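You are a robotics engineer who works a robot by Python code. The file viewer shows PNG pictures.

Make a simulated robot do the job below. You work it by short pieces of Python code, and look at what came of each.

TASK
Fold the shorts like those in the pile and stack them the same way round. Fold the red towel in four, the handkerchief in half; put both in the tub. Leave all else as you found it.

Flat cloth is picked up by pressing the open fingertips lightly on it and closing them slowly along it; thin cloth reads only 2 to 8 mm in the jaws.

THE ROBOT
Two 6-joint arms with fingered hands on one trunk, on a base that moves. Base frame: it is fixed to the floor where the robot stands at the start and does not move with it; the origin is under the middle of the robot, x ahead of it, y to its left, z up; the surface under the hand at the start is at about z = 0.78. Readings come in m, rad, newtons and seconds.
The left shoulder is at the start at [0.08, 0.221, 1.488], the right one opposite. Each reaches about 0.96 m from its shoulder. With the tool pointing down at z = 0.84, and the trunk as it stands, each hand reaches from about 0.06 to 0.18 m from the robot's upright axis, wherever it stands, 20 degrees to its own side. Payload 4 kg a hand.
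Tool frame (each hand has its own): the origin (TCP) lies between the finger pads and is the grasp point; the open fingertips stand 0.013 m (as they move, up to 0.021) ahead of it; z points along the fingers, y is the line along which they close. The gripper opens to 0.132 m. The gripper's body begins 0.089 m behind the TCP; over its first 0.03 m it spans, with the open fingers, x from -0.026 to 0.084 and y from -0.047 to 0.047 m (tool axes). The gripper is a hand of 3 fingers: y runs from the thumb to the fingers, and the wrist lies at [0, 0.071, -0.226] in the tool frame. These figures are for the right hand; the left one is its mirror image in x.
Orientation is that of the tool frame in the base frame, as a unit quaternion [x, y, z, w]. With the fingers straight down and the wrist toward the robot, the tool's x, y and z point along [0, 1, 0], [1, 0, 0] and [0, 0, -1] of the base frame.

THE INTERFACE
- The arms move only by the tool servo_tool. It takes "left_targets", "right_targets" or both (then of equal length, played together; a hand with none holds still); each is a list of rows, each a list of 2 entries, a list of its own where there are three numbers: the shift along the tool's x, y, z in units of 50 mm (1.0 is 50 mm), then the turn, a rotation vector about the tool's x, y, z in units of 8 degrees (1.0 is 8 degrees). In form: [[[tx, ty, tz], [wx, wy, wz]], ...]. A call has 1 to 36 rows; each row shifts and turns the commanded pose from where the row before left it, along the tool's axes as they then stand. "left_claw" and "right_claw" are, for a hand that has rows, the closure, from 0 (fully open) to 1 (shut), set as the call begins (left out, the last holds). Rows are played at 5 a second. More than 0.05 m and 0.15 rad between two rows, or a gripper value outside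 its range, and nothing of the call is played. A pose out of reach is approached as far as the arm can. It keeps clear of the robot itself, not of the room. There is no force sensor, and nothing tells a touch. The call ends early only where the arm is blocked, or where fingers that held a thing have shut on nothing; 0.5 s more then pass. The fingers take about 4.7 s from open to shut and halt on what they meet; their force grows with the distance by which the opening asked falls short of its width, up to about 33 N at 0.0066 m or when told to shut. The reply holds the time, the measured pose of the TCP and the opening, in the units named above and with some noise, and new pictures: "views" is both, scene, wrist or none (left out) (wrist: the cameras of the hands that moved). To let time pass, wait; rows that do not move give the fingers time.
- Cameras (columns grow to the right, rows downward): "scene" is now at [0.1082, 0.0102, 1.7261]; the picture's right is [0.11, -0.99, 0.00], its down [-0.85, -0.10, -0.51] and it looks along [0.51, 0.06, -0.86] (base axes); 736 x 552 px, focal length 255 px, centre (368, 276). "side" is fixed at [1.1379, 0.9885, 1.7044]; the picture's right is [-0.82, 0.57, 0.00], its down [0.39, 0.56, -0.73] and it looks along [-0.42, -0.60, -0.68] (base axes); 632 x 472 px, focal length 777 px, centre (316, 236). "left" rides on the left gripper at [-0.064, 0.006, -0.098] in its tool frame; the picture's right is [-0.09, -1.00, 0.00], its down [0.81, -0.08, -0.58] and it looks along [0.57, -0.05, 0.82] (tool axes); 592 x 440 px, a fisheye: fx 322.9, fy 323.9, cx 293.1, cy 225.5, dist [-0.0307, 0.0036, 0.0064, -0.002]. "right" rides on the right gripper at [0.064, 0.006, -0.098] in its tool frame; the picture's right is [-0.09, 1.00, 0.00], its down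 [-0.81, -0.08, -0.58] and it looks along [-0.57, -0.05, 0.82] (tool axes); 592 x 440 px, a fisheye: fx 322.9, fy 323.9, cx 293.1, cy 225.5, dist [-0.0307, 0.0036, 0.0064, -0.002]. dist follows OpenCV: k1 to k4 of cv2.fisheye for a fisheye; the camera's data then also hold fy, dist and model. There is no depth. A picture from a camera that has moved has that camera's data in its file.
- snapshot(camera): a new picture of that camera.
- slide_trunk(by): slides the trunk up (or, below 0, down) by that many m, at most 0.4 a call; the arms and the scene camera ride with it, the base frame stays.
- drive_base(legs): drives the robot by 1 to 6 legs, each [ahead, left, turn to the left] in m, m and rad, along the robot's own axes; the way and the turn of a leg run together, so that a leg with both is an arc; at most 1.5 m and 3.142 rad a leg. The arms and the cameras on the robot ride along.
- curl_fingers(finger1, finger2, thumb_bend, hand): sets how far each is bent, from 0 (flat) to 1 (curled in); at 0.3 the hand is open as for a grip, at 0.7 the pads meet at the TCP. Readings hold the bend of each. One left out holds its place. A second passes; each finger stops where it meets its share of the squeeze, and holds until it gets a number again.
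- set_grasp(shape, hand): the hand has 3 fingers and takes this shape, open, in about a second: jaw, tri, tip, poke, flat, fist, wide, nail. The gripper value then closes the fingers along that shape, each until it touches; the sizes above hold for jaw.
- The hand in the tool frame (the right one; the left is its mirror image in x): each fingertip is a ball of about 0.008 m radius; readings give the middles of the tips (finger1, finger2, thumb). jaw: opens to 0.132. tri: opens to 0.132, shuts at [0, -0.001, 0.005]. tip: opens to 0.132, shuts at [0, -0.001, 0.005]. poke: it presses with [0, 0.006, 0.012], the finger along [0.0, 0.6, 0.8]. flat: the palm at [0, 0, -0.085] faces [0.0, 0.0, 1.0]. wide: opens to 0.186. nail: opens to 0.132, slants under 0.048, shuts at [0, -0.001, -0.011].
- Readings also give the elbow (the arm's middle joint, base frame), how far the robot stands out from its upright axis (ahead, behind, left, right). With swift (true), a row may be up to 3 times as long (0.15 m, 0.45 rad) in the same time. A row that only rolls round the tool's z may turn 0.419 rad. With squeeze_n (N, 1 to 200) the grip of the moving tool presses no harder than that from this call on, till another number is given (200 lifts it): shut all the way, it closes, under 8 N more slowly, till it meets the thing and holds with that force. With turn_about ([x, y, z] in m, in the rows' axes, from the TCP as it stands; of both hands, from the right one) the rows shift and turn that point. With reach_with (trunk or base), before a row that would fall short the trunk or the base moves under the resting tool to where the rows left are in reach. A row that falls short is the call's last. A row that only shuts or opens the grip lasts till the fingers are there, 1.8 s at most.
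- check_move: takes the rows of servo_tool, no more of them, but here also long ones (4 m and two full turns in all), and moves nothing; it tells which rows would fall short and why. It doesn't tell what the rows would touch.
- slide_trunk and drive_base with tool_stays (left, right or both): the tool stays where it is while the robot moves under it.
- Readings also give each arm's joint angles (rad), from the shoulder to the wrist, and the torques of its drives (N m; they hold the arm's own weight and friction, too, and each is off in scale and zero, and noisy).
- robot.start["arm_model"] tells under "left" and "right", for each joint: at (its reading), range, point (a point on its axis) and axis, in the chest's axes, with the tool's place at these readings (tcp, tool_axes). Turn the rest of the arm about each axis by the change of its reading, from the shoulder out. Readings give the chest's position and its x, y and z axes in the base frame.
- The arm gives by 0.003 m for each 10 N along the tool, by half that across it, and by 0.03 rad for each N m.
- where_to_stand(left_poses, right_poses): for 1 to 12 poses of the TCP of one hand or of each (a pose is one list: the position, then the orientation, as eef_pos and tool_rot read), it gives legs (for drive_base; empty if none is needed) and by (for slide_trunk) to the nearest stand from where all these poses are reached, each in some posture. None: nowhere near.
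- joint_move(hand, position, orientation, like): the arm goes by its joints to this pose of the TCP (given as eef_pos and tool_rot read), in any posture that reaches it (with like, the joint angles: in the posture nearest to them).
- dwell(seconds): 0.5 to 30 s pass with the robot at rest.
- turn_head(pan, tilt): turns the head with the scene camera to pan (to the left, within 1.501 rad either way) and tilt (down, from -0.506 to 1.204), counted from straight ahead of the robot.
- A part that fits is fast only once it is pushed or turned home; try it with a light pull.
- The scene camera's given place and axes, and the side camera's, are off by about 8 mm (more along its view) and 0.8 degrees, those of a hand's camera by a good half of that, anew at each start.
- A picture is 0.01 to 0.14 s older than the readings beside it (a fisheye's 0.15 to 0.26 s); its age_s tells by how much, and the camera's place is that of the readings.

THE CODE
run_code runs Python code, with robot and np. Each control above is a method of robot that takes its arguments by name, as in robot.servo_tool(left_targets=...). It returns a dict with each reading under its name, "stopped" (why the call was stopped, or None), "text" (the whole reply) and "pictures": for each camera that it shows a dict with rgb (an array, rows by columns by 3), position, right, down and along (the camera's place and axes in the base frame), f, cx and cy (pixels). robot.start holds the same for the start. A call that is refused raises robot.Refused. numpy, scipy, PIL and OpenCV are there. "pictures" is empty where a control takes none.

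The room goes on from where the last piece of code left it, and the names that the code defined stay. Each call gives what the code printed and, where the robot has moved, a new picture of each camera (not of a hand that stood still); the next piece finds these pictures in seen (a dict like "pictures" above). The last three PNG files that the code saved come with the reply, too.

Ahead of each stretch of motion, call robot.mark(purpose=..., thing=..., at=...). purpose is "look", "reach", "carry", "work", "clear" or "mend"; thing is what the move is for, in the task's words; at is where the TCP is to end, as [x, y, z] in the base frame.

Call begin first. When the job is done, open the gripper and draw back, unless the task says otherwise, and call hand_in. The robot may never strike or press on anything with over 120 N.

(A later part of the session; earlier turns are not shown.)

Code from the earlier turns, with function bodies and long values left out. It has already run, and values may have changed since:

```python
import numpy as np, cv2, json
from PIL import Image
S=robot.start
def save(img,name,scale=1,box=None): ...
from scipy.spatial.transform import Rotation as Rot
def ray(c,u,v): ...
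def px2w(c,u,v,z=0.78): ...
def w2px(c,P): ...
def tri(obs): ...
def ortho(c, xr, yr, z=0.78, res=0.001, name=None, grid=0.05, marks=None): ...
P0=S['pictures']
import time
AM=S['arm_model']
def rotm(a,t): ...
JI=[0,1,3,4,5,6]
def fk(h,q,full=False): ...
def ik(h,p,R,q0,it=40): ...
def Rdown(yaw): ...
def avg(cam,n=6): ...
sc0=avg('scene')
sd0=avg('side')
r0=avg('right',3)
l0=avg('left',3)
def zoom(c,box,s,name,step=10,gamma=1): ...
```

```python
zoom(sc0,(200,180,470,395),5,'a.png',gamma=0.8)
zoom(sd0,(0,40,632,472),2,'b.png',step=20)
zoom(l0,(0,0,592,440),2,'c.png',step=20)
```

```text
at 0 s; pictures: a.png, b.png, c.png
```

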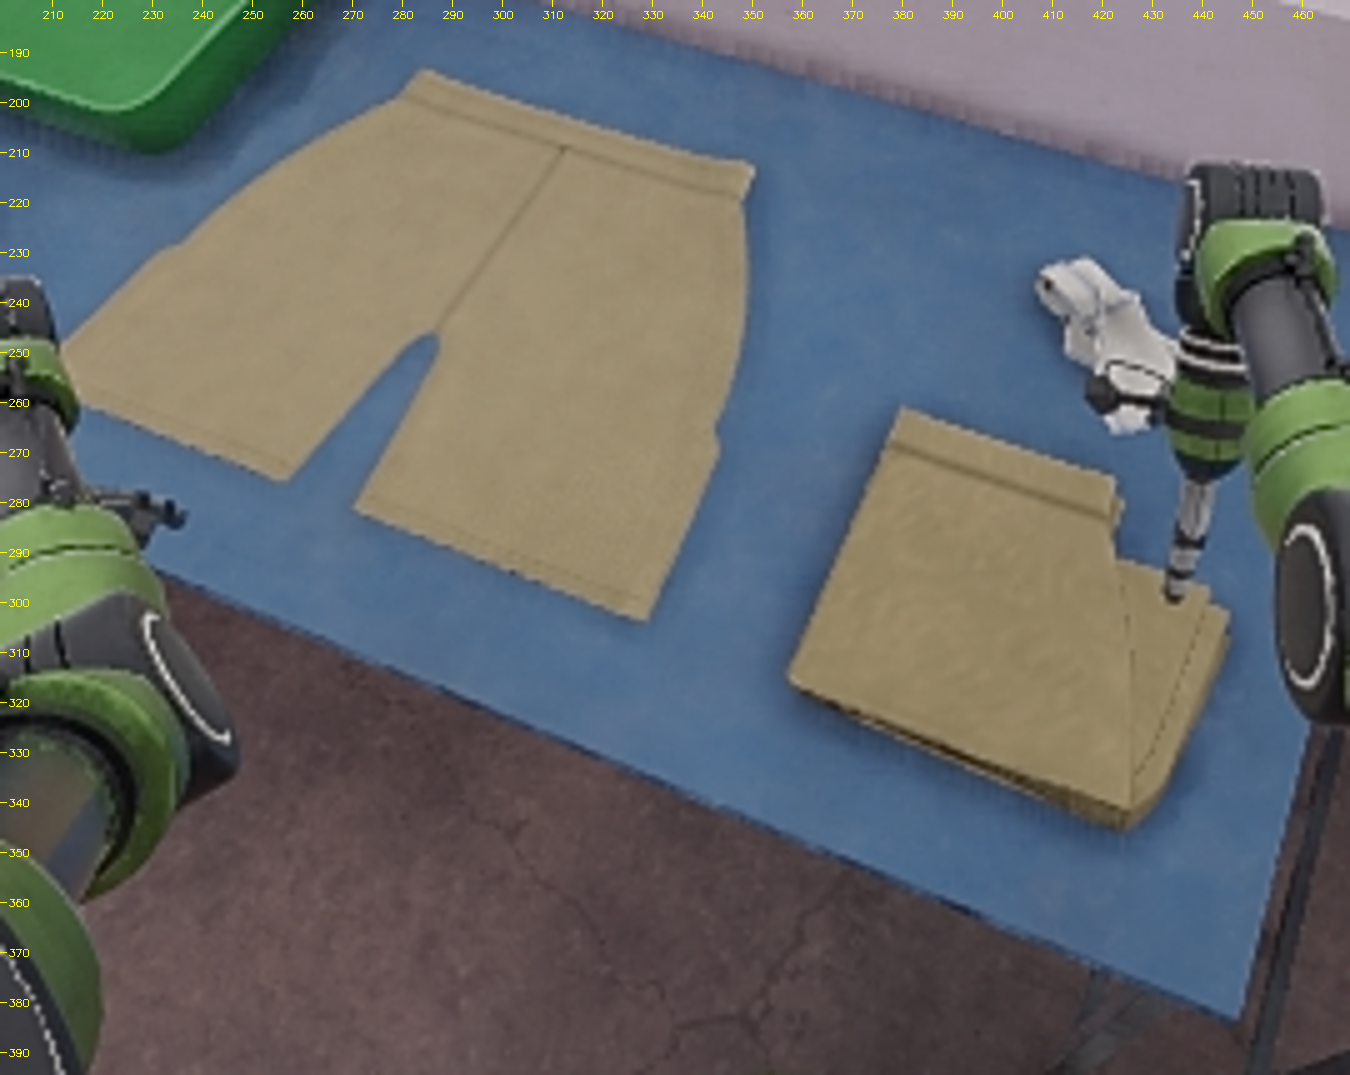

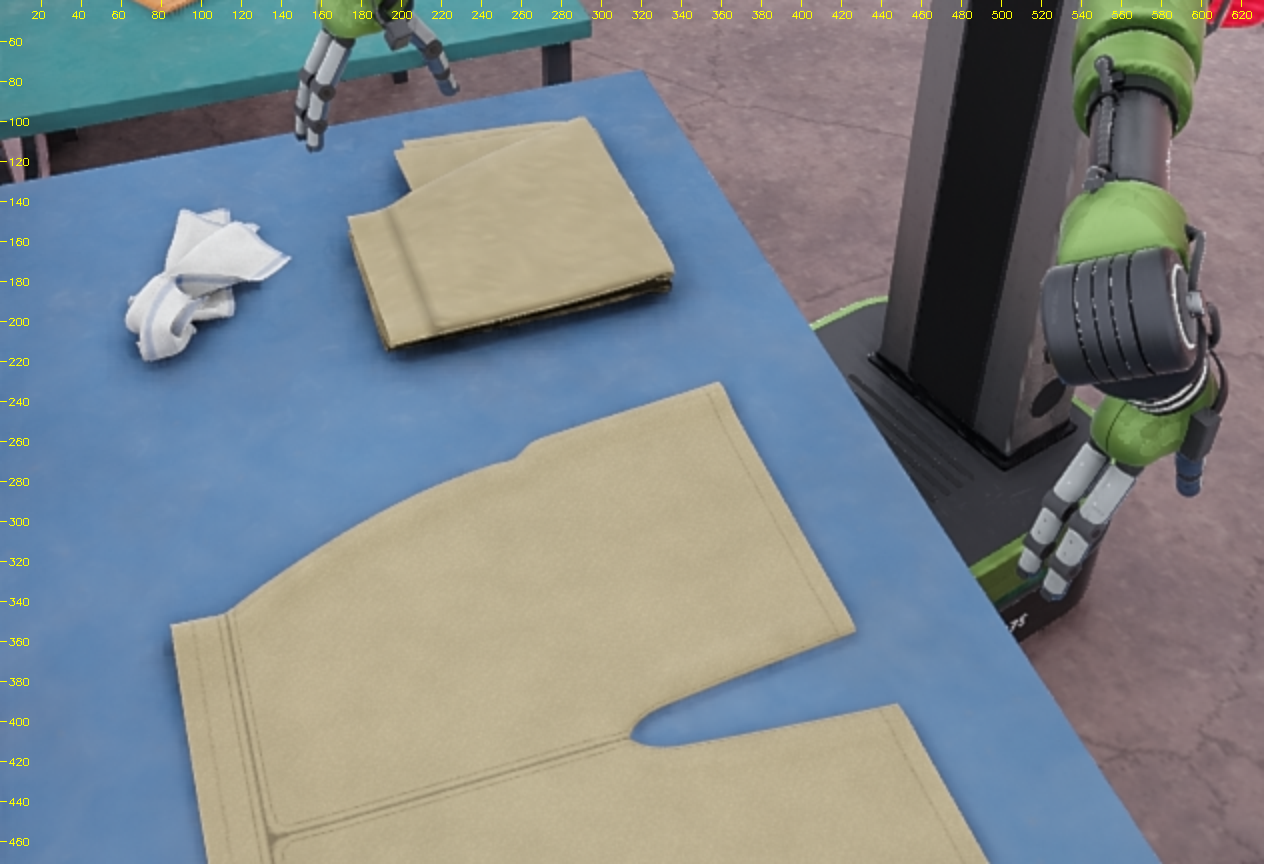

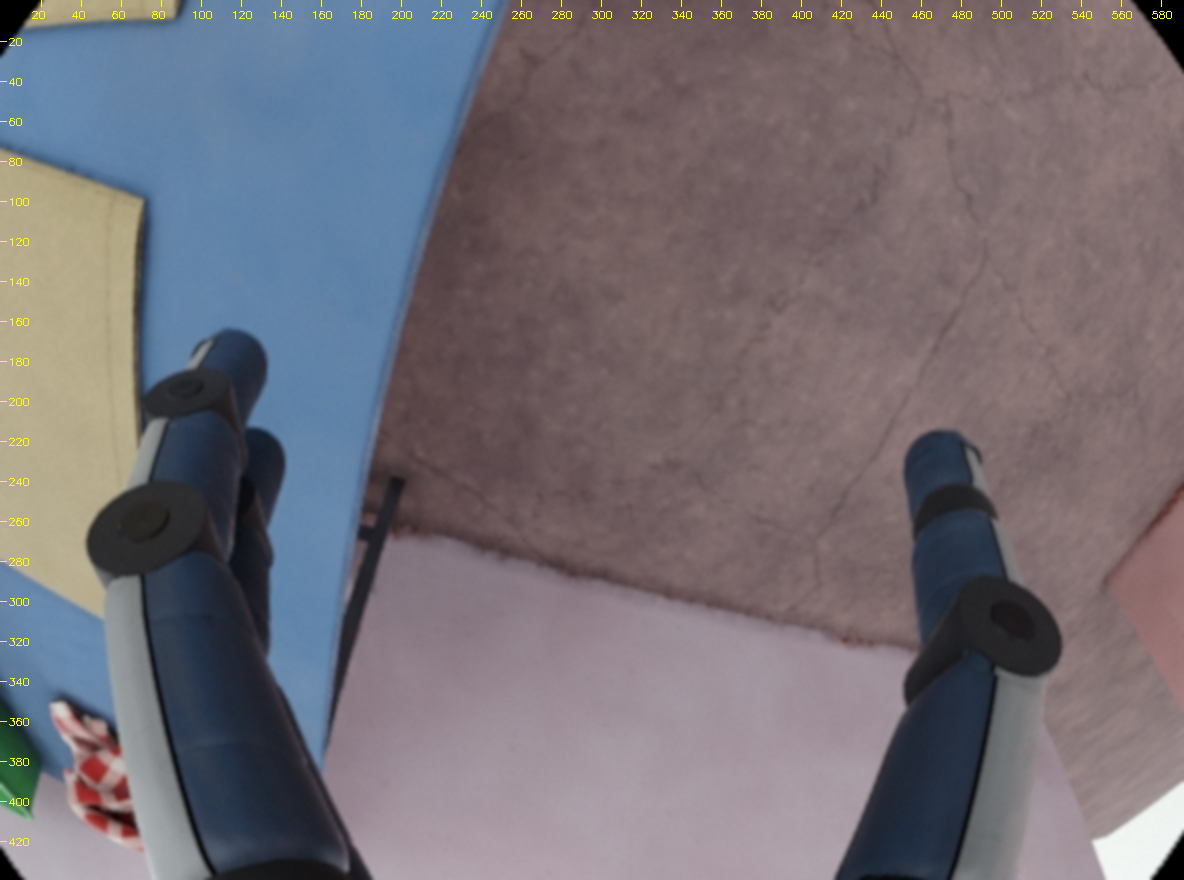

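```python
from scipy.optimize import least_squares
def adj(c,d):
    # d: 3 pos (camera axes), 3 rot (camera axes)
    B=np.stack([c['right'],c['down'],c['along']],1); U,_,Vt=np.linalg.svd(B); B=U@Vt
    o=dict(c); o['position']=np.array(c['position'])+B@d[:3]; B2=B@Rot.from_rotvec(d[3:]).as_matrix()
    o['right'],o['down'],o['along']=B2.T; return o
def tips(r,h):
    R=Rot.from_quat(r[h+'_tool_rot']).as_matrix(); return np.array(r[h+'_eef_pos'])+np.array(r[h+'_fingertips'])@R.T
TR,TL=tips(S,'right'),tips(S,'left'); print(TR,TL)
cams={'sc':sc0,'sd':sd0,'r':r0,'l':l0}
obs={'wR':{'sc':(350.5,212.7),'sd':(85,352)},'hRo':{'sc':(328.9,303.7),'sd':(359,230.5)},
'hRi':{'sc':(270.3,281.1),'sd':(427.5,355),'l':(88.5,8.5)},'hLi':{'sc':(257.1,275.9),'sd':(448.5,391),'l':(72,99)},
'cr':{'sc':(286.1,246.1),'sd':(314,408)},'st':{'sc':(312.7,208.9),'sd':(135.5,457.5)},'tc':{'sc':(447.9,383.7),'sd':(320.5,74.5)},
'pwl':{'sc':(379.9,260.9),'sd':(194.5,212.4)},'pwr':{'sc':(422.3,274.9),'sd':(172.9,147.8),'r':(391,80.5)},
'pnl':{'sc':(357.1,315.5),'sd':(336.8,174.5)},'pnr':{'sc':(425.7,340.5),'sd':(291.6,97.6),'r':(10.5,167)},
'ph1':{'sc':(441.3,297.1),'sd':(196.2,114.9),'r':(247,208)},'ph2':{'sc':(445.3,301.7),'sd':(200.6,109.8),'r':(226,225.5)}}
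fixed=[(TR[2],{'sc':(434.3,297.9),'sd':(224,82.5),'r':(105,225.5)}),(TR[0],{'sd':(157,111),'r':(475.5,165.5)}),(TR[1],{'sd':(151,105.5),'r':(464.5,218)}),
(TL[1],{'sd':(526,334.5),'l':(127.5,228)}),(TL[0],{'sd':(514,323),'l':(115.5,181)}),(TL[2],{'sd':(594,281.5),'l':(468.5,231)})]
for P,o in fixed:
    print({k:(np.round(w2px(cams[k],P),1),v) for k,v in o.items()})
names=list(obs); ck=list(cams)
X0=np.array([tri([(cams[k],*v) for k,v in obs[n].items()])[0] for n in names])
sg={'sc':0.6,'sd':0.8,'r':2,'l':2}
def res(x):
    C={k:adj(cams[k],x[6*i:6*i+6]) for i,k in enumerate(ck)}; X=x[25:].reshape(-1,3); r=[]
    for i,k in enumerate(ck):
        s=1 if i<2 else 0.55
        r+=list(x[6*i:6*i+3]/(0.006*s))+list(x[6*i+3:6*i+6]/(0.009*s))
    for n,P in zip(names,X):
        for k,v in obs[n].items(): r+=list((w2px(C[k],P)-v)/sg[k])
        if n in('hRo','hRi','hLi','cr','st'): r.append((P[2]-x[24]-0.004)/0.001)
        if n=='tc': r.append((P[2]-x[24])/0.001)
    for P,o in fixed:
        for k,v in o.items(): r+=list((w2px(C[k],P)-v)/(sg[k]*1.7))
    return np.array(r)
sol=least_squares(res,np.r_[np.zeros(24),0.78,X0.ravel()],x_scale=0.01)
print(sol.cost,'zt',sol.x[24],np.sqrt(np.linalg.inv(sol.jac.T@sol.jac)[24,24])); print(np.round(sol.x[:24].reshape(4,6),4))
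PT={n:P for n,P in zip(names,sol.x[25:].reshape(-1,3))}
for n in names: print(n,np.round(PT[n],4))
CAL={k:sol.x[6*i:6*i+6] for i,k in enumerate(['scene','side','right','left'])}
```

```text
[[ 0.6879 -0.1588  0.8841]
 [ 0.6874 -0.1829  0.8834]
 [ 0.5388 -0.1705  0.8846]] [[0.5156     0.58108449 0.88213567]
 [0.516      0.60578524 0.88236579]
 [0.3669     0.59328812 0.88340115]]
{'sc': (array([430.4, 298.2]), (434.3, 297.9)), 'sd': (array([226.5,  89.9]), (224, 82.5)), 'r': (array([121.1, 224. ]), (105, 225.5))}
{'sd': (array([159.7, 118.1]), (157, 111)), 'r': (array([478.6, 170.7]), (475.5, 165.5))}
{'sd': (array([154.1, 112.3]), (151, 105.5)), 'r': (array([466.2, 220.3]), (464.5, 218))}
{'sd': (array([530.5, 342.2]), (526, 334.5)), 'l': (array([119.3, 217.4]), (127.5, 228))}
{'sd': (array([517.4, 330.7]), (514, 323)), 'l': (array([109.8, 164.9]), (115.5, 181))}
{'sd': (array([597. , 289.9]), (594, 281.5)), 'l': (array([467.5, 221.1]), (468.5, 231))}
15.125870680552703 zt 0.7796276969148328 0.001560099466129723
[[-0.0033 -0.0015 -0.0023 -0.0058 -0.0111  0.0054]
 [ 0.0014  0.0086 -0.0014 -0.0022  0.0027 -0.0013]
 [ 0.0042  0.0001  0.0049  0.0013  0.0023  0.0033]
 [-0.0017 -0.0047 -0.0029  0.0021 -0.0014  0.0021]]
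wR [1.0058 0.2161 0.7945]
hRo [0.5103 0.2293 0.7842]
hRi [0.5901 0.5021 0.7833]
hLi [0.6087 0.5679 0.7835]
cr [0.7812 0.4826 0.7836]
st [1.0193 0.4113 0.784 ]
tc [ 0.2639 -0.2339  0.7792]
pwl [0.7292 0.0436 0.8031]
pwr [ 0.6752 -0.1404  0.807 ]
pnl [0.4671 0.1061 0.8084]
pnr [ 0.3956 -0.1522  0.8106]
ph1 [ 0.583  -0.2178  0.8031]
ph2 [ 0.5651 -0.2325  0.8003]
at 0 s; pictures: none, as the robot has not moved
```

```python
def cal(c,k): return adj(c,CAL[k])
sc,sd,rc,lc=cal(sc0,'scene'),cal(sd0,'side'),cal(r0,'right'),cal(l0,'left')
print('table corners',px2w(sc,[447.9,107.5,484,229],[383.7,241,231,292],0.78))
TH=np.radians(-16.2); U=np.array([np.cos(TH),np.sin(TH),0]); V=np.array([-np.sin(TH),np.cos(TH),0]); O=np.array([PT['tc'][0],PT['tc'][1],0])
def T(p): p=np.asarray(p,float)-O; return np.stack([p@U,p@V,p[...,2]],-1)
def W(u,v,z): return O+u*U+v*V+np.array([0,0,z])
np.set_printoptions(precision=4,suppress=True,linewidth=160)
print(T(px2w(sc,[447.9,107.5,484,229],[383.7,241,231,292],0.78)))
for n in names: print(n,T(PT[n]))
print('robot',T([0,0,0]))
print('wall foot',T(px2w(lc,[200,300,420],[266,289,319],0)),'leg',T(px2w(lc,[198],[239],0)),'red',T(px2w(lc,[552,590,590],[290,243,350],0)))
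print('right legs',T(px2w(sc,[441,413,484],[404,393,391],0)))
for z in (0.2,0.25,0.3,0.35):
    print(z,'base',px2w(sc,[335,375,415,423,325],[400,397,402,450,450],z)[:,:2].ravel(),'col',px2w(sd,[436,503,536],[217,273,251],z)[:,:2].ravel())
zoom(sd0,(380,0,632,400),3,'a.png',step=20,gamma=0.6)
zoom(sc0,(0,60,736,552),2,'b.png',step=20,gamma=0.7)
```

```text
table corners [[ 0.26347787 -0.23465097  0.78      ]
 [ 0.7203029   1.34412792  0.78      ]
 [ 0.96918706 -0.43482312  0.78      ]
 [ 0.52161854  0.65838317  0.78      ]]
[[-0.0002 -0.0008  0.78  ]
 [-0.002   1.6427  0.78  ]
 [ 0.7333  0.0038  0.78  ]
 [-0.0015  0.9288  0.78  ]]
wR [0.5868 0.6392 0.7945]
hRo [0.1074 0.5136 0.7842]
hRi [0.1079 0.7978 0.7833]
hLi [0.1074 0.8661 0.7835]
cr [0.2969 0.8323 0.7836]
st [0.5454 0.8303 0.784 ]
tc [0.     0.     0.7792]
pwl [0.3694 0.3964 0.8031]
pwr [0.3688 0.2045 0.807 ]
pnl [0.1002 0.3832 0.8084]
pnr [0.1036 0.1152 0.8106]
ph1 [0.3019 0.1045 0.8031]
ph2 [0.2888 0.0854 0.8003]
robot [-0.3187  0.151   0.    ]
wall foot [[ 0.0049  1.7613  0.    ]
 [-0.4391  1.7276  0.    ]
 [-1.1272  1.7373  0.    ]] leg [ 0.0406  1.6205 -0.    ] red [[-1.9726  1.2915 -0.    ]
 [-1.967   0.9025  0.    ]
 [-3.927   1.7864  0.    ]]
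right legs [[ 0.0511 -0.1502  0.    ]
 [ 0.0441  0.0244  0.    ]
 [ 0.224  -0.3765  0.    ]]
0.2 base [ 0.207   0.2224  0.2461  0.0088  0.2462 -0.2072  0.0362 -0.2511 -0.0197  0.2316] col [-0.1122 -0.179  -0.1095  0.0944 -0.2453  0.0859]
0.25 base [ 0.2037  0.2156  0.2416  0.009   0.2417 -0.2     0.0385 -0.2425 -0.0155  0.2245] col [-0.0705 -0.1398 -0.0678  0.1245 -0.1991  0.1162]
0.3 base [ 0.2005  0.2088  0.2371  0.0091  0.2372 -0.1928  0.0409 -0.2338 -0.0114  0.2174] col [-0.0287 -0.1007 -0.0261  0.1545 -0.1529  0.1465]
0.35 base [ 0.1972  0.2019  0.2326  0.0093  0.2326 -0.1856  0.0432 -0.2252 -0.0072  0.2102] col [ 0.0131 -0.0615  0.0156  0.1845 -0.1066  0.1768]
at 0 s; pictures: a.png, b.png
```

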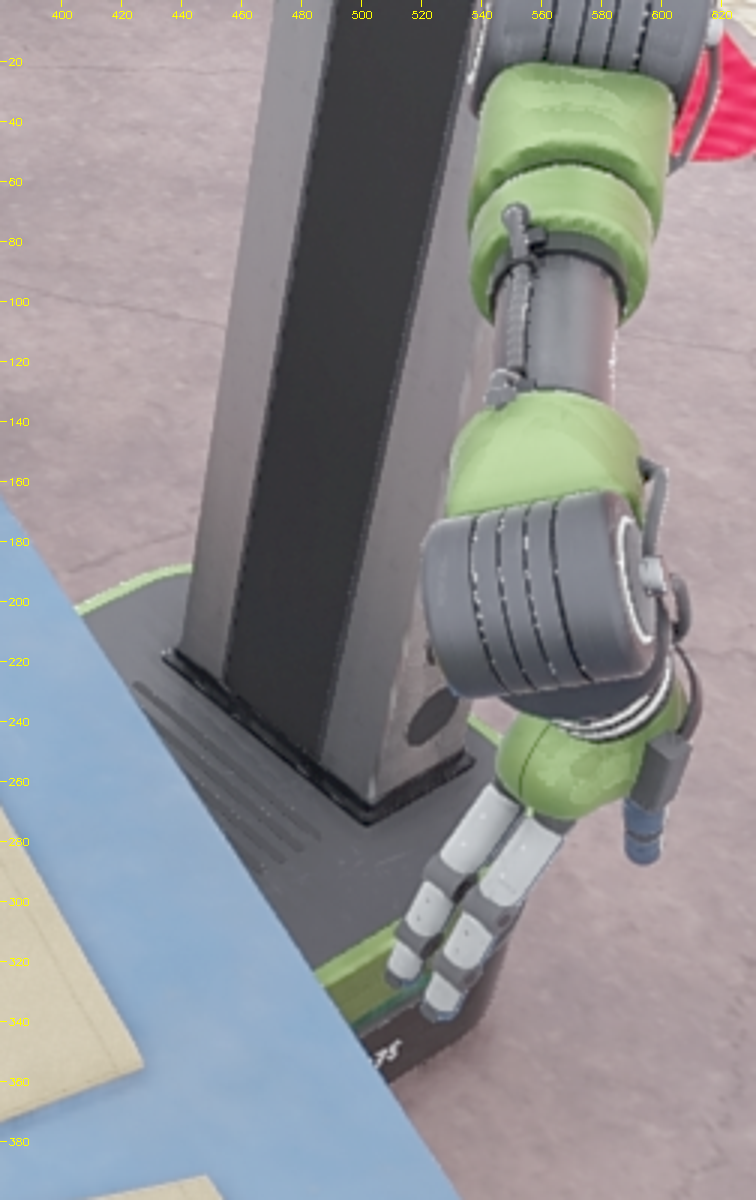

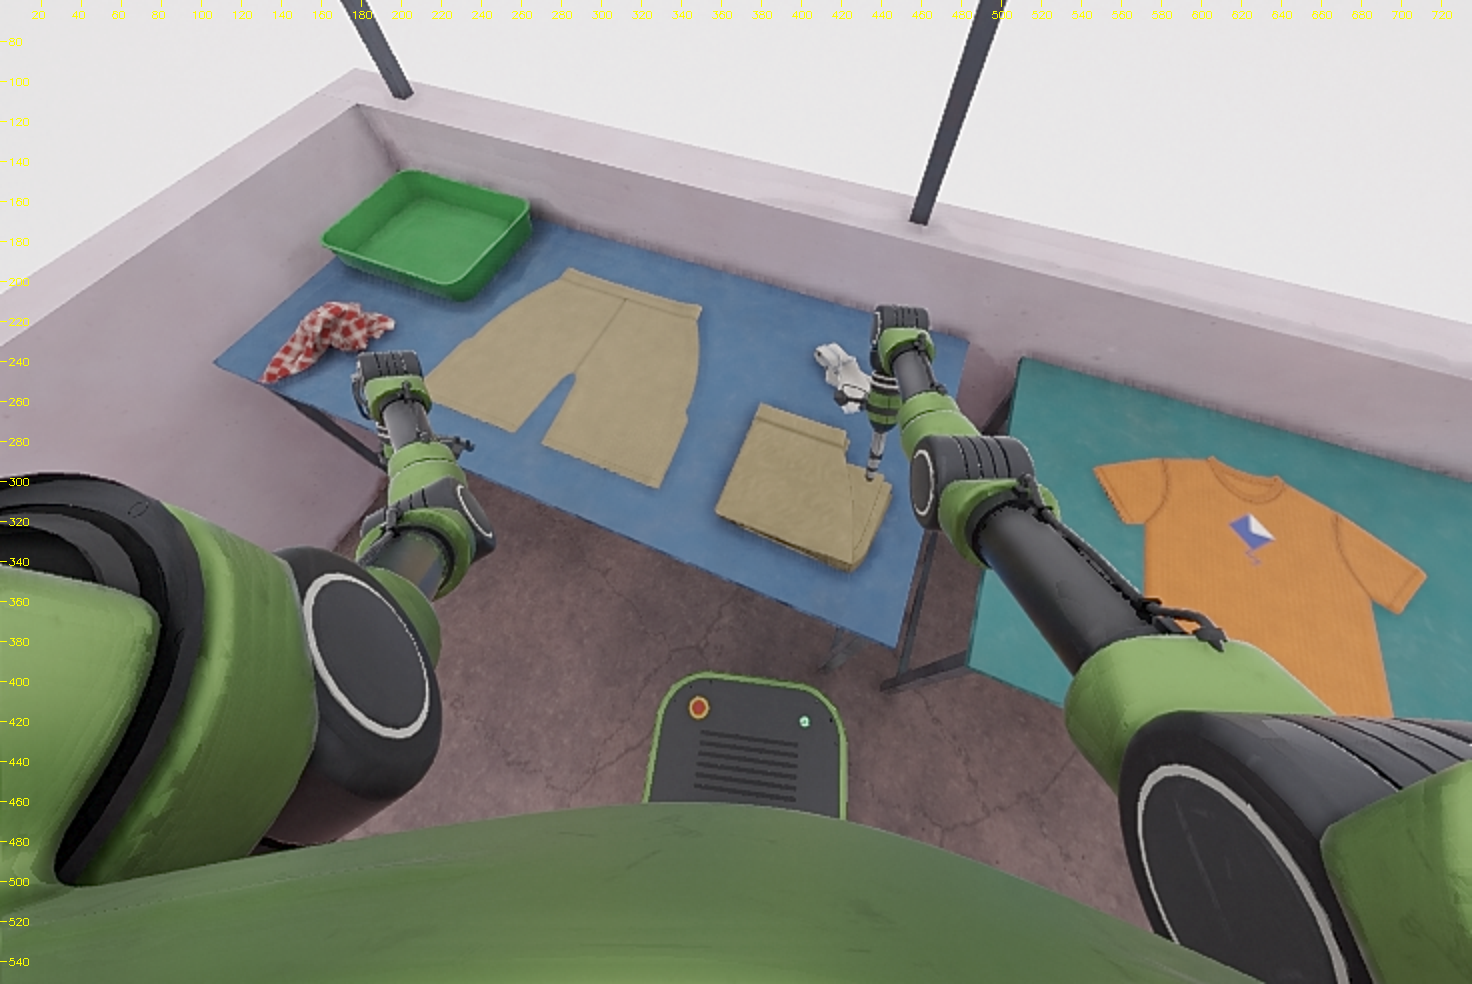

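```python
RT=np.stack([U,V,[0,0,1]],1)   # table->world
def Rz(a): return Rot.from_euler('z',a,degrees=True).as_matrix()
def Rt(yaw,lean=0,lean_dir=0):
    # table-frame tool orientation: yaw of tool y; fingers point 'lean' deg toward heading lean_dir
    a=np.radians(lean_dir); d=np.array([np.cos(a),np.sin(a),0]); ax=np.cross([0,0,-1],d)
    return rotm(ax,np.radians(lean))@Rdown(yaw)
def segd(p1,q1,p2,q2):
    t=np.linspace(0,1,9)[:,None]; A=p1+t*(q1-p1); d=q2-p2
    s=np.clip((A-p2)@d/max(d@d,1e-9),0,1); return np.linalg.norm(A-(p2+s[:,None]*d),axis=1).min()
def caps(h,q):
    Tp,R,pts,axs=fk(h,q,True); sx=1 if h=='right' else -1
    sh,el,wr=pts[1],pts[2],pts[4]; hb=Tp+R@[0,0,-0.13]
    return [(sh,el,0.06),(el-0.03*axs[2],el+0.03*axs[2],0.065),(el,wr,0.05),(wr-0.03*axs[4],wr+0.03*axs[4],0.06),(wr,hb,0.05),(hb,Tp+R@[0,0,-0.04],0.04),(Tp+R@[0,0,-0.04],Tp,0.02),(hb,Tp+R@[sx*0.07,0,-0.105],0.022)]
def clear(ql,qr):
    return min(segd(a,b,c,d)-r-s for a,b,r in caps('left',ql) for c,d,s in caps('right',qr))
def toc(st,p,R):
    Rs=Rz(st[2]); return Rs.T@(np.asarray(p)-[st[0],st[1],1.4875+st[3]])-[0.006,0.004,0],Rs.T@R
def marg(h,q):
    rg=np.array(AM[h]['range'])[JI]; m=np.minimum(q[JI]-rg[:,0],rg[:,1]-q[JI]); m[2]-=0.15; return m.min()
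def ik_all(h,p,R):
    # analytic-ish seeds
    sols=[]; wr=p+R@[0,0.071,-0.226]; sh=np.array(AM[h]['point'][1]); a=np.arctan2(wr[1]-sh[1],wr[0]-sh[0])*(1 if h=='left' else -1)
    if np.linalg.norm(wr-sh)>0.725: return []
    for q5,q6,q7 in [(0,-1.5,1.5),(0,-1.5,-1.5),(2,1.5,0),(-2,1.5,0)]:
        q,e=ik(h,p,R,[a,0.8,0,1.0,q5,q6,q7],30)
        if e<1e-3 and not any(np.abs(q-s).max()<0.05 for s in sols): sols.append(q)
    return sols
def follow(h,st,poses,q0):
    qs=[]; q=q0
    for p,R in poses:
        q,e=ik(h,*toc(st,p,R),q)
        if e>1e-3: return None
        qs.append(q)
    return qs
def best_follow(h,st,poses,neg=True):
    b=None
    for s in ik_all(h,*toc(st,*poses[0])):
        if neg and s[5]>0: continue
        qs=follow(h,st,poses,s)
        if qs is None: continue
        m=min(marg(h,q) for q in qs)
        if b is None or m>b[0]: b=(m,qs)
    return b
VC=0.831
def fold1(u,L,yaw,lean):
    out=[]
    for t in np.linspace(0,1,7):
        a=np.pi*t; out.append((np.array([u,VC+L*np.cos(a),0.797+0.72*L*np.sin(a)]),Rt(yaw,lean*t,90)))
    return out
t0=time.time(); R_=[]
for hd in (-45,-30,0,30,45):
  for su in (-0.1,-0.17):
    for sv in (0.5,0.65,0.8,0.95,1.1):
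      for dz in (0,-0.1):
        st=(su,sv,hd,dz)
        for far in ('left','right'):
            if (far=='left' and hd>0) or (far=='right' and hd<0): continue
            near='right' if far=='left' else 'left'
            F=[(y,best_follow(far,st,fold1(0.565,0.17,y,20))) for y in (90,-90)]; F=[f for f in F if f[1]]
            if not F: continue
            N=[(y,best_follow(near,st,fold1(0.13,0.29,y,20))) for y in (90,-90)]; N=[f for f in N if f[1]]
            for yf,f in F:
                for yn,n in N:
                    ql,qr=(f[1],n[1]) if far=='left' else (n[1],f[1])
                    c=min(clear(a,b) for a,b in zip(ql,qr))
                    R_.append((round(c,3),round(f[0],2),round(n[0],2),st,far,yf,yn))
print(time.time()-t0)
for r in sorted(R_,key=lambda r:-min(r[0]*4,r[1],r[2]))[:25]: print(r)
```

```text
4.490434646606445
at 0 s; pictures: none, as the robot has not moved
```

```python
for st in [(-0.1,0.8,0,-0.1),(-0.1,0.8,0,-0.2),(-0.05,0.8,0,-0.1)]:
  for h in ('left','right'):
    for (u,L) in ((0.565,0.17),(0.13,0.29)):
      for y in (90,-90):
        print(st,h,u,y,[ [round(marg(h,s),2) for s in ik_all(h,*toc(st,p,R))] for p,R in fold1(u,L,y,20)])
```

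```text
(-0.1, 0.8, 0, -0.1) left 0.565 90 [[np.float64(0.49), np.float64(0.42)], [np.float64(0.36), np.float64(0.36)], [np.float64(0.32), np.float64(0.3)], [np.float64(0.38), np.float64(0.23)], [np.float64(0.56), np.float64(0.15)], [], []]
(-0.1, 0.8, 0, -0.1) left 0.565 -90 [[np.float64(0.46), np.float64(0.41)], [np.float64(0.27), np.float64(0.27)], [np.float64(0.14), np.float64(0.14)], [np.float64(0.11), np.float64(0.11)], [], [], []]
(-0.1, 0.8, 0, -0.1) left 0.13 90 [[], [], [], [], [np.float64(0.15)], [np.float64(0.16)], [np.float64(0.16)]]
(-0.1, 0.8, 0, -0.1) left 0.13 -90 [[np.float64(0.22), np.float64(0.22)], [np.float64(-0.07), np.float64(-0.07)], [], [], [], [], []]
(-0.1, 0.8, 0, -0.1) right 0.565 90 [[], [], [], [np.float64(0.15)], [np.float64(0.16), np.float64(0.16)], [np.float64(0.29), np.float64(0.13)], [np.float64(0.5), np.float64(0.07)]]
(-0.1, 0.8, 0, -0.1) right 0.565 -90 [[], [], [np.float64(0.66), np.float64(0.49)], [np.float64(0.51), np.float64(0.51)], [np.float64(0.42), np.float64(0.41)], [np.float64(0.41), np.float64(0.4)], [np.float64(0.34), np.float64(0.34)]]
(-0.1, 0.8, 0, -0.1) right 0.13 90 [[], [], [], [], [], [np.float64(-0.11), np.float64(-0.11)], [np.float64(0.19), np.float64(0.05)]]
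(-0.1, 0.8, 0, -0.1) right 0.13 -90 [[np.float64(0.23)], [np.float64(0.19)], [np.float64(0.19), np.float64(0.05)], [], [], [], []]
(-0.1, 0.8, 0, -0.2) left 0.565 90 [[np.float64(0.25), np.float64(0.25)], [np.float64(0.14), np.float64(0.15)], [np.float64(0.12), np.float64(0.12)], [np.float64(0.17), np.float64(0.17)], [np.float64(0.32), np.float64(0.15)], [np.float64(0.5), np.float64(0.08)], []]
(-0.1, 0.8, 0, -0.2) left 0.565 -90 [[np.float64(0.21), np.float64(0.21)], [np.float64(0.07), np.float64(0.07)], [], [], [], [], []]
(-0.1, 0.8, 0, -0.2) left 0.13 90 [[], [], [], [], [], [np.float64(0.12)], [np.float64(0.13)]]
(-0.1, 0.8, 0, -0.2) left 0.13 -90 [[np.float64(-0.07), np.float64(-0.07)], [], [], [], [], [], []]
(-0.1, 0.8, 0, -0.2) right 0.565 90 [[], [], [np.float64(0.08), np.float64(0.08)], [], [], [np.float64(0.05), np.float64(0.05)], [np.float64(0.21), np.float64(0.08)]]
(-0.1, 0.8, 0, -0.2) right 0.565 -90 [[], [np.float64(0.57), np.float64(0.4)], [np.float64(0.49), np.float64(0.46)], [np.float64(0.34), np.float64(0.34)], [np.float64(0.26), np.float64(0.26)], [np.float64(0.25), np.float64(0.25)], [np.float64(0.31), np.float64(0.31)]]
(-0.1, 0.8, 0, -0.2) right 0.13 90 [[], [], [], [], [], [], [np.float64(-0.09), np.float64(-0.09)]]
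(-0.1, 0.8, 0, -0.2) right 0.13 -90 [[np.float64(0.16)], [np.float64(0.13)], [np.float64(0.06), np.float64(0.06)], [], [], [], []]
(-0.05, 0.8, 0, -0.1) left 0.565 90 [[np.float64(0.39), np.float64(0.39)], [np.float64(0.28), np.float64(0.28)], [np.float64(0.25), np.float64(0.25)], [np.float64(0.3), np.float64(0.23)], [np.float64(0.45), np.float64(0.14)], [np.float64(0.56), np.float64(0.08)], []]
(-0.05, 0.8, 0, -0.1) left 0.565 -90 [[np.float64(0.34), np.float64(0.34)], [np.float64(0.18), np.float64(0.18)], [np.float64(0.03), np.float64(0.03)], [], [], [], []]
(-0.05, 0.8, 0, -0.1) left 0.13 90 [[], [], [], [], [np.float64(0.09)], [np.float64(0.06)], [np.float64(0.06)]]
(-0.05, 0.8, 0, -0.1) left 0.13 -90 [[np.float64(0.17), np.float64(0.17)], [np.float64(-0.13), np.float64(-0.13)], [], [], [], [], []]
(-0.05, 0.8, 0, -0.1) right 0.565 90 [[], [], [np.float64(0.12)], [np.float64(0.01), np.float64(0.0)], [np.float64(0.05), np.float64(0.05)], [np.float64(0.19), np.float64(0.13)], [np.float64(0.38), np.float64(0.07)]]
(-0.05, 0.8, 0, -0.1) right 0.565 -90 [[], [np.float64(0.6), np.float64(0.42)], [np.float64(0.61), np.float64(0.46)], [np.float64(0.46), np.float64(0.46)], [np.float64(0.36), np.float64(0.36)], [np.float64(0.34), np.float64(0.34)], [np.float64(0.4), np.float64(0.4)]]
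(-0.05, 0.8, 0, -0.1) right 0.13 90 [[np.float64(0.07)], [], [], [], [], [], [np.float64(0.14), np.float64(0.04)]]
(-0.05, 0.8, 0, -0.1) right 0.13 -90 [[np.float64(0.11)], [np.float64(0.08)], [np.float64(0.11)], [], [], [], []]
at 0 s; pictures: none, as the robot has not moved
```

```python
_M={}
for h in ('left','right'):
    m=AM[h]; ax=np.array(m['axis'])[JI]; ax/=np.linalg.norm(ax,axis=1,keepdims=True)
    K=np.array([[[0,-a[2],a[1]],[a[2],0,-a[0]],[-a[1],a[0],0]] for a in ax])
    Ra=np.array(m['tool_axes']).T; u_,_,v_=np.linalg.svd(Ra)
    _M[h]=dict(ax=ax,K=K,KK=K@K,o=np.array(m['point'])[JI],at=np.array(m['at'])[JI],rg=np.array(m['range'])[JI],tcp=np.array(m['tcp']),R=u_@v_)
def fkb(h,Q):
    m=_M[h]; n=len(Q); R=np.tile(np.eye(3),(n,1,1)); p=np.zeros((n,3)); pts=[]; axs=[]
    for j in range(6):
        pts.append(R@m['o'][j]+p); axs.append(R@m['ax'][j]); t=(Q[:,j]-m['at'][j])[:,None,None]
        Rj=np.eye(3)+np.sin(t)*m['K'][j]+(1-np.cos(t))*m['KK'][j]
        p=p+np.einsum('nij,nj->ni',R,m['o'][j]-Rj@m['o'][j]); R=R@Rj
    return R@m['tcp']+p,R@m['R'],np.stack(pts,1),np.stack(axs,1)
SR=np.array([.07,.06,.06,.07,.07,.055,.05,.05,.065,.065,.05,.05,.04,.025,.015,.025])
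def sph(h,Tp,R,pts,axs):
    sx=1 if h=='right' else -1; sh,el,wr=pts[:,1],pts[:,2],pts[:,4]; f=lambda v:Tp+R@np.array(v)
    hb=f([0,0,-0.125])
    return np.stack([sh+(el-sh)*.25,sh+(el-sh)*.5,sh+(el-sh)*.75,el-.02*axs[:,2],el+.02*axs[:,2],el+(wr-el)*.28,el+(wr-el)*.5,el+(wr-el)*.75,wr-.02*axs[:,4],wr+.02*axs[:,4],(wr+hb)/2,hb,f([0,0,-.08]),f([0,0,-.04]),Tp,f([sx*.068,0,-.108])],1)
def stand_of(r):
    c=T(np.array(r['chest position'])); A=np.array(r['chest axes'])
    return np.array([c[0],c[1],np.degrees(np.arctan2(A[0][1],A[0][0])-TH),c[2]-1.4875])
def q_of(r,h): return np.array(r[h+'_joint angles'])[JI]
def plan(st0,tg,q0=None,free=(0,0,0,0),bounds=None,wsm=0.6,mj=0.15,cl=0.04,link=False,it=60,zmin=0.83):
    # tg[h]=list of (p,R,w) in table frame, w=(wx,wy,wz) weights of the turn error about tool axes. stand = chest (u,v,heading,dz)
    hs=list(tg); n=len(tg[hs[0]]); free=np.array(free,bool); st0=np.array(st0,float)
    Pp={h:np.array([t[0] for t in tg[h]]) for h in hs}; RR={h:np.array([t[1] for t in tg[h]]) for h in hs}
    Ww={h:np.array([np.ones(3)*t[2] for t in tg[h]]) for h in hs}
    def un(x):
        st=st0.copy(); st[free]=x[:free.sum()]*np.array([1,1,57.3,1])[free]; return st,{h:x[free.sum():].reshape(len(hs),n,6)[i] for i,h in enumerate(hs)}
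    def ev(x,info=False):
        st,Q=un(x); Rs=Rz(st[2]); o=np.array([st[0],st[1],1.4875+st[3]]); r=[]; Sp={}; out={}
        for h in hs:
            Tp,R,pts,axs=fkb(h,Q[h]); s=sph(h,Tp,R,pts,axs); Sp[h]=s@Rs.T+o
            Tw=Tp@Rs.T+o; Rw=Rs@R; e=Rot.from_matrix(RR[h].transpose(0,2,1)@Rw).as_rotvec()
            rg=_M[h]['rg']; mg=np.minimum(Q[h]-rg[:,0],rg[:,1]-Q[h]); mg[:,2]-=0.12
            r+=[(Tw-Pp[h]).ravel()*200,(e*Ww[h]).ravel(),np.maximum(mj-mg,0).ravel()*25,np.maximum(0.35-np.abs(Q[h][:,4]),0)*10,np.diff(Q[h],axis=0).ravel()*wsm]
            if link: r.append((Q[h][0]-q0[h])*wsm)
            r.append(np.maximum(zmin+SR[:11]-Sp[h][:,:11,2],0).ravel()*30)
            r.append(np.maximum(Sp[h][:,:,1]+SR-1.69,0).ravel()*30)
            # torso: box ahead 0.12
            d=np.linalg.norm(np.maximum(np.abs(s[:,5:]-[0,0,-0.05])-[0.12,0.15,0.25],0),axis=2)-SR[5:]; r.append(np.maximum(0.03-d,0).ravel()*30)
            out[h]=dict(p=Tw,R=Rw,q=Q[h],err=np.linalg.norm(Tw-Pp[h],axis=1),rot=np.degrees(e),mg=mg.min(1))
        if len(hs)==2:
            d=np.linalg.norm(Sp['left'][:,:,None]-Sp['right'][:,None],axis=3)-SR[:,None]-SR[None]
            r.append(np.maximum(cl-d.min(2),0).ravel()*40); out['cl']=d.min((1,2))
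        if bounds is not None:
            b=np.array(bounds,float); r.append((np.maximum(b[:,0]-st,0)+np.maximum(st-b[:,1],0))*np.array([50,50,1,50]))
        r.append((st-st0)*np.array([.5,.5,.008,.8]))
        out['st']=st
        return out if info else np.concatenate(r)
    x0=np.r_[(st0/np.array([1,1,57.3,1]))[free],np.concatenate([np.broadcast_to(q0[h],(n,6)).ravel() for h in hs])]
    s=least_squares(ev,x0,max_nfev=it,method='trf',x_scale=1.0,ftol=1e-4)
    o=ev(s.x,True); o['cost']=s.cost; return o
def show(o,full=True):
    print('cost %.2f'%o['cost'],'stand',o['st'].round(3),'clear',o.get('cl',np.zeros(1)).min().round(3))
    for h in ('left','right'):
        if h in o:
            print(' ',h,'err',o[h]['err'].max().round(4),'margin',o[h]['mg'].min().round(2))
            if full:
                for i in range(len(o[h]['q'])): print('     ',o[h]['p'][i].round(3),o[h]['rot'][i].round(0),o[h]['q'][i].round(2))
print(stand_of(S))
for h in ('left','right'):
    for y in (90,-90): print(h,y,[s[JI].round(2) for s in ik_all(h,*toc((-0.2,0.8,0,0),np.array([0.25,0.8+(0.2 if h=='left' else -0.2),0.8]),Rt(y)))])
def seed(h,yaw): 
    s=1 if h=='right' else -1; out=(yaw*s<0)
    return np.array([0,0.6,1.0,0.6,-1.6,1.3])*np.array([1,1,1,(1 if out else -1)*SG[0],1,(1 if out else -1)*SG[1]])
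```

```text
[-0.3147  0.1539 16.2     0.    ]
left 90 [array([ 0.13, -0.  ,  1.42,  0.69, -1.54,  1.38]), array([ 0.13, -0.  ,  1.42, -2.45,  1.54, -1.76])]
left -90 [array([-0.25,  0.02,  1.39, -0.67, -1.61, -1.28]), array([-0.25,  0.02,  1.39,  2.47,  1.61,  1.86])]
right 90 [array([-0.24,  0.02,  1.4 , -0.68, -1.61, -1.29]), array([-0.24,  0.02,  1.4 ,  2.47,  1.61,  1.85])]
right -90 [array([ 0.14,  0.  ,  1.42,  0.69, -1.55,  1.37]), array([ 0.14,  0.  ,  1.42, -2.45,  1.55, -1.77])]
at 0 s; pictures: none, as the robot has not moved
```

```python
def seed(h,out=True):
    # out: fingers on the hand's outer side
    return np.array([0,0.5,1.1,0.6,-1.6,1.35]) if out else np.array([0,0.5,1.1,-0.6,-1.6,-1.3])
def f1tg(u,L,yaw,lean):
    out=[]
    for i,t in enumerate(np.linspace(0,1,7)):
        a=np.pi*t; w=(30,30,4) if i==0 else ((3,5,2) if i==6 else (1,1,1))
        out.append((np.array([u,VC+L*np.cos(a),0.797+0.7*L*np.sin(a)]),Rt(yaw,lean*t,90),w))
    return out
res1=[]
for far,hd,sv in (('right',25,0.65),('left',-25,0.95)):
    near='left' if far=='right' else 'right'
    for of in (True,False):
        for on in (True,False):
            yw=lambda h,o:(90 if h=='left' else -90)*(1 if o else -1)
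            t0=time.time()
            o=plan((-0.15,sv,hd,-0.05),{far:f1tg(0.565,0.17,yw(far,of),20),near:f1tg(0.13,0.29,yw(near,on),20)},{far:seed(far,of),near:seed(near,on)},free=(1,1,1,1),bounds=[(-0.5,-0.08),(0.3,1.2),(-50,50),(-0.3,0.09)],it=40)
            print(far,of,on,round(time.time()-t0,1)); show(o,False); res1.append(o)
show(min(res1,key=lambda o:o['cost']))
```

```text
right True True 1.8
cost 1.43 stand [-0.078  0.722 50.023  0.04 ] clear 0.04
  left err 0.0002 margin 0.15
  right err 0.0004 margin 0.17
right True False 1.7
cost 4.28 stand [-0.075  0.639 50.029 -0.009] clear 0.036
  left err 0.0003 margin 0.14
  right err 0.0011 margin 0.15
right False True 1.2
cost 3.56 stand [-0.078  0.8   49.999  0.007] clear 0.038
  left err 0.0004 margin 0.14
  right err 0.001 margin 0.15
right False False 1.3
cost 9.20 stand [-0.078  0.772 50.037 -0.004] clear 0.034
  left err 0.0008 margin 0.13
  right err 0.0019 margin 0.15
left True True 1.7
cost 1.11 stand [ -0.078   0.898 -46.89    0.03 ] clear 0.039
  left err 0.0003 margin 0.23
  right err 0.0002 margin 0.15
left True False 2.0
cost 5.06 stand [ -0.076   1.017 -50.028   0.015] clear 0.032
  left err 0.0011 margin 0.15
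  right err 0.0004 margin 0.14
left False True 1.9
cost 2.54 stand [ -0.078   0.878 -50.004   0.02 ] clear 0.04
  left err 0.0007 margin 0.15
  right err 0.0003 margin 0.15
left False False 1.4
cost 5.58 stand [ -0.079   1.006 -50.02   -0.018] clear 0.038
  left err 0.0012 margin 0.15
  right err 0.0007 margin 0.13
cost 1.11 stand [ -0.078   0.898 -46.89    0.03 ] clear 0.039
  left err 0.0003 margin 0.23
      [0.565 1.001 0.797] [-0.  0. -0.] [ 1.    0.23  1.03  0.69 -1.45  1.24]
      [0.565 0.978 0.857] [ 0. 10.  2.] [ 0.91  0.28  1.14  0.62 -1.66  1.5 ]
      [0.565 0.916 0.9  ] [-1. 13.  3.] [ 0.74  0.29  1.26  0.58 -1.72  1.73]
      [0.565 0.831 0.916] [-2.  8.  2.] [ 0.53  0.28  1.34  0.5  -1.6   1.9 ]
      [0.565 0.746 0.9  ] [-2.  6.  3.] [ 0.34  0.39  1.14  0.44 -1.44  2.02]
      [0.565 0.684 0.857] [-1.  4.  2.] [ 0.22  0.54  0.77  0.4  -1.18  2.05]
      [0.565 0.661 0.797] [ 5. -2. -4.] [ 0.16  0.64  0.39  0.44 -0.75  1.99]
  right err 0.0002 margin 0.15
      [0.13  1.121 0.797] [0. 0. 0.] [-1.67  0.39  0.8   0.68 -0.74  2.03]
      [0.13  1.082 0.899] [11.  3. -2.] [-1.53  0.08  1.46  0.83 -0.98  1.95]
      [0.13  0.976 0.973] [21. -0.  1.] [-1.18 -0.12  1.79  1.13 -1.28  1.82]
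      [0.13  0.831 1.   ] [18.  6.  3.] [-0.73 -0.24  1.98  1.19 -1.61  1.65]
      [0.13  0.686 0.973] [1. 8. 6.] [-0.39 -0.2   1.96  0.99 -1.86  1.47]
      [0.13  0.58  0.898] [-7.  8. 10.] [-0.16 -0.09  1.67  0.84 -1.86  1.21]
      [0.13  0.541 0.797] [-3.  1.  3.] [-0.08  0.23  0.94  0.74 -1.85  0.84]
at 0 s; pictures: none, as the robot has not moved
```

```python
for su,hm in ((-0.13,35),(-0.13,45),(-0.13,55)):
    o=plan((-0.15,0.65,30,0),{'right':f1tg(0.565,0.17,-90,20),'left':f1tg(0.13,0.29,90,20)},{'right':seed('right'),'left':seed('left')},free=(1,1,1,1),bounds=[(-0.5,su),(0.3,1.2),(-50,hm),(-0.3,0.09)],it=60,cl=0.05)
    show(o,hm==45)
```

```text
cost 2.43 stand [-0.124  0.772 35.041 -0.031] clear 0.049
  left err 0.0003 margin 0.15
  right err 0.0007 margin 0.15
cost 1.98 stand [-0.126  0.733 45.041 -0.015] clear 0.049
  left err 0.0002 margin 0.15
      [0.13  1.121 0.797] [-0. -0. -1.] [-0.18  0.18  1.24  0.58 -1.82  1.  ]
      [0.13  1.082 0.898] [ -2.  -5. -10.] [-0.27 -0.01  1.77  0.64 -1.86  1.35]
      [0.13  0.976 0.973] [ 13.  -1. -18.] [-0.42 -0.06  2.01  0.86 -1.86  1.8 ]
      [0.13  0.831 1.   ] [24. 11. -6.] [-0.75  0.05  1.92  1.01 -1.86  2.11]
      [0.13  0.686 0.973] [34. 17.  5.] [-1.04  0.16  1.64  1.12 -1.66  2.09]
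      [0.13  0.58  0.898] [36.  4. -4.] [-1.33  0.11  1.52  0.94 -1.12  2.03]
      [0.13  0.541 0.797] [12. -3. -4.] [-1.6   0.37  0.99  0.4  -0.92  2.25]
  right err 0.0006 margin 0.15
      [0.565 1.001 0.797] [0. 0. 3.] [ 0.22  0.75  0.3   0.83 -0.79  1.67]
      [0.565 0.978 0.856] [ 2. -5. -2.] [ 0.31  0.59  0.76  0.81 -1.18  1.78]
      [0.565 0.916 0.9  ] [ 2. -6. -4.] [ 0.44  0.46  1.09  0.85 -1.43  1.81]
      [0.565 0.831 0.916] [ 2. -9. -4.] [ 0.62  0.41  1.2   0.92 -1.63  1.75]
      [0.565 0.746 0.9  ] [  4. -15.  -4.] [ 0.81  0.48  0.99  0.98 -1.78  1.6 ]
      [0.565 0.684 0.856] [ 3. -8. -2.] [ 0.96  0.44  0.92  0.99 -1.73  1.38]
      [0.565 0.661 0.797] [-1. -0.  1.] [ 1.01  0.42  0.78  0.99 -1.56  1.15]
cost 1.67 stand [-0.126  0.699 55.017  0.002] clear 0.05
  left err 0.0002 margin 0.15
  right err 0.0004 margin 0.15
at 0 s; pictures: none, as the robot has not moved
```

```python
LAST=S
def base_T(r=None):
    r=r or LAST; x,y,a=r['robot x, y, heading']; t=T([x,y,0]); return np.array([t[0],t[1],np.degrees(a-TH)])
def leg_to(frm,to):
    d=Rz(frm[2])[:2,:2].T@(np.array(to[:2])-frm[:2]); a=np.radians(to[2]-frm[2])
    if abs(a)>1e-4:
        Vm=np.array([[np.sin(a),-(1-np.cos(a))],[1-np.cos(a),np.sin(a)]])/a; d=np.linalg.solve(Vm,d)
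    return [float(d[0]),float(d[1]),float(a)]
def pose(h,r=None):
    r=r or LAST; return T(np.array(r[h+'_eef_pos'])),RT.T@Rot.from_quat(r[h+'_tool_rot']).as_matrix()
def Wp(p): return W(*p)
def mark(purpose,thing,p): robot.mark(purpose=purpose,thing=thing,at=[float(x) for x in Wp(p)])
def rep(r,hs=('left','right')):
    print('t',r['t'],'stopped',r['stopped'],'stand',stand_of(r).round(3))
    for h in hs:
        p,R=pose(h,r); print(' ',h,p.round(4),'z',R[:,2].round(2),'y',R[:,1].round(2),'open',r[h+'_opening'],'q',q_of(r,h).round(2),'tq',np.array(r[h+'_joint torques'])[JI])
b0=base_T(); print(b0)
mid=np.array([-0.29,0.45,45.]); goal=np.array([-0.135,0.73,45.])
legs=[leg_to(b0,mid),leg_to(mid,goal)]
print(legs)
mark('reach','shorts',(0.43,1.01,0.888))
LAST=robot.drive_base(legs=legs[:1]); rep(LAST); print(base_T())
LAST=robot.drive_base(legs=[leg_to(base_T(),goal)]); rep(LAST); print(base_T()); print(LAST['text'])
```

```text
[-0.3195  0.1475 16.3146]
[[0.1814804615727889, 0.24772803386835568, 0.5006548245743669], [0.30759144981614817, 0.08838834764831842, 0.0]]
t 2.9 stopped None stand [-0.287  0.455 44.403  0.   ]
  left [-0.3882  1.1835  0.8883] z [-0. -0. -1.] y [ 0.72  0.7  -0.  ] open 0.132 q [ 0.71  0.56  0.9  -0.48 -1.98 -0.79] tq [ 2.54 25.    5.25 -0.07 -0.27  0.08]
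  right [0.2694 0.7572 0.8885] z [-0. -0. -1.] y [ 0.72  0.7  -0.  ] open 0.132 q [-0.08  0.74  0.59  0.06 -2.02  0.09] tq [ 0.04 19.47  6.83  0.05 -0.4  -0.09]
[-0.2901  0.4538 44.4468]
t 6.0 stopped None stand [-0.13   0.735 44.767  0.   ]
  left [-0.2361  1.4626  0.8873] z [-0. -0. -1.] y [ 0.71  0.7  -0.  ] open 0.132 q [ 0.71  0.56  0.9  -0.48 -1.98 -0.79] tq [ 2.79 23.53  5.49 -0.32 -0.4   0.  ]
  right [0.424  1.0401 0.8881] z [-0. -0. -1.] y [ 0.71  0.7  -0.  ] open 0.132 q [-0.08  0.74  0.59  0.06 -2.02  0.09] tq [ 0.26 17.96  6.86 -0.05 -0.5  -0.1 ]
[-0.1314  0.7259 44.7906]
t: 6.0
left_eef_pos: [0.4453, 1.2365, 0.8873]
left_tool_rot: [0.511, 0.86, -0.001, 0.0]
left_opening: 0.132
left_shape: jaw
left_bend: [0.3, 0.3, 0.3]
left_fingertips: [[-0.0126, 0.0735, 0.0055], [0.0121, 0.0739, 0.0052], [-0.0004, -0.0752, 0.0042]]
left_joint angles: [0.714, 0.565, 0.0, 0.895, -0.475, -1.981, -0.787]
left_joint torques: [2.79, 23.53, -0.19, 5.49, -0.32, -0.4, 0.0]
left_elbow: [0.387, 0.953, 1.191]
right_eef_pos: [0.9613, 0.6466, 0.8881]
right_tool_rot: [0.511, 0.86, -0.001, 0.0]
right_opening: 0.132
right_shape: jaw
right_bend: [0.3, 0.3, 0.3]
right_fingertips: [[0.0121, 0.0742, 0.0046], [-0.012, 0.0737, 0.0053], [0.0004, -0.0749, 0.0041]]
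right_joint angles: [-0.08, 0.738, 0.0, 0.59, 0.056, -2.021, 0.087]
right_joint torques: [0.26, 17.96, -0.74, 6.86, -0.05, -0.5, -0.1]
right_elbow: [0.75, 0.501, 1.236]
trunk travel left (down, up): [-0.74, 0.1]
robot x, y, heading: [0.3403, 0.4998, 0.499]
stands out: [0.74, 0.29, 0.65, 0.3]
chest position: [0.3443, 0.5078, 1.4875]
chest axes: [[0.8783, 0.4782, -0.0039], [-0.4782, 0.8783, -0.0014], [0.0028, 0.0031, 1.0]]
head pan, tilt: [0.113, 1.03]
at 6 s; pictures: scene, right, left, side
```

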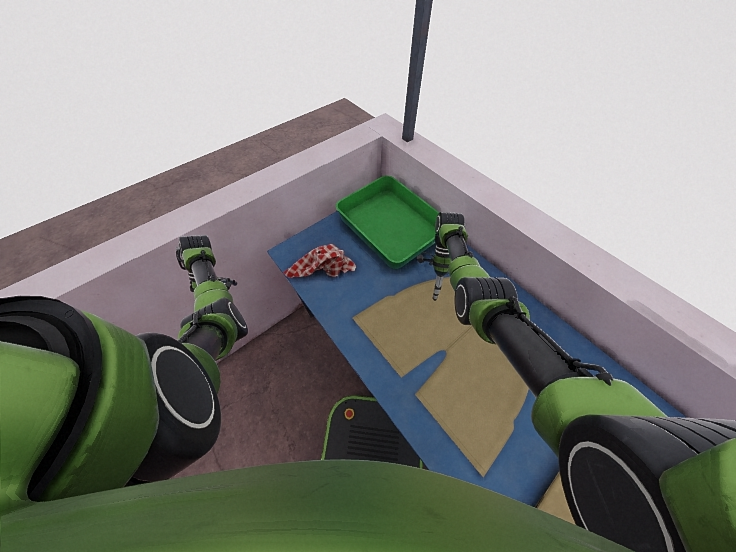

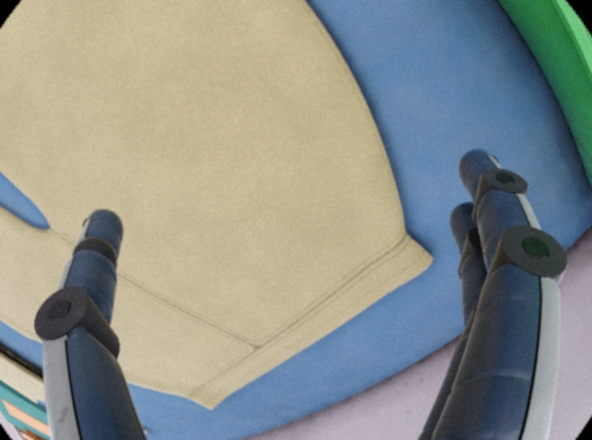

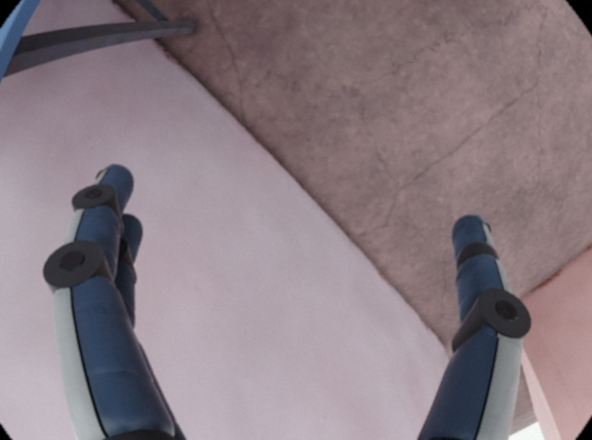

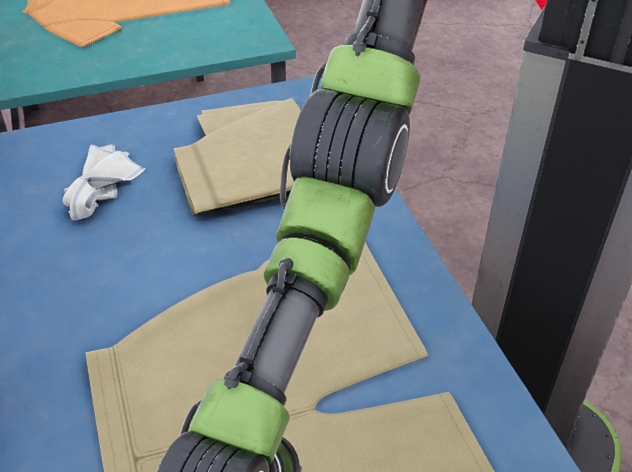

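```python
def camT(c,k):
    c=cal(c,k); o=dict(c); o['position']=T(c['position'])
    for a in ('right','down','along'): o[a]=RT.T@c[a]
    return o
def snap(k,n=4): return camT(avg(k,n),k)
A1={k:snap(k) for k in ('scene','side','right')}
A0={'scene':camT(sc0,'scene'),'side':camT(sd0,'side'),'right':camT(r0,'right'),'left':camT(l0,'left')}
mk=[T(PT[n]) for n in names]
ortho(A1['scene'],(-0.05,0.8),(0.4,1.7),z=0.783,res=0.001,name='a.png',marks=mk)
ortho(A1['right'],(0.2,0.7),(0.55,1.25),z=0.783,res=0.0006,name='b.png',marks=mk)
ortho(A0['scene'],(-0.05,0.8),(0.4,1.7),z=0.783,res=0.001,name='c.png',marks=mk)
```

```text
at 6 s; pictures: a.png, b.png, c.png
```

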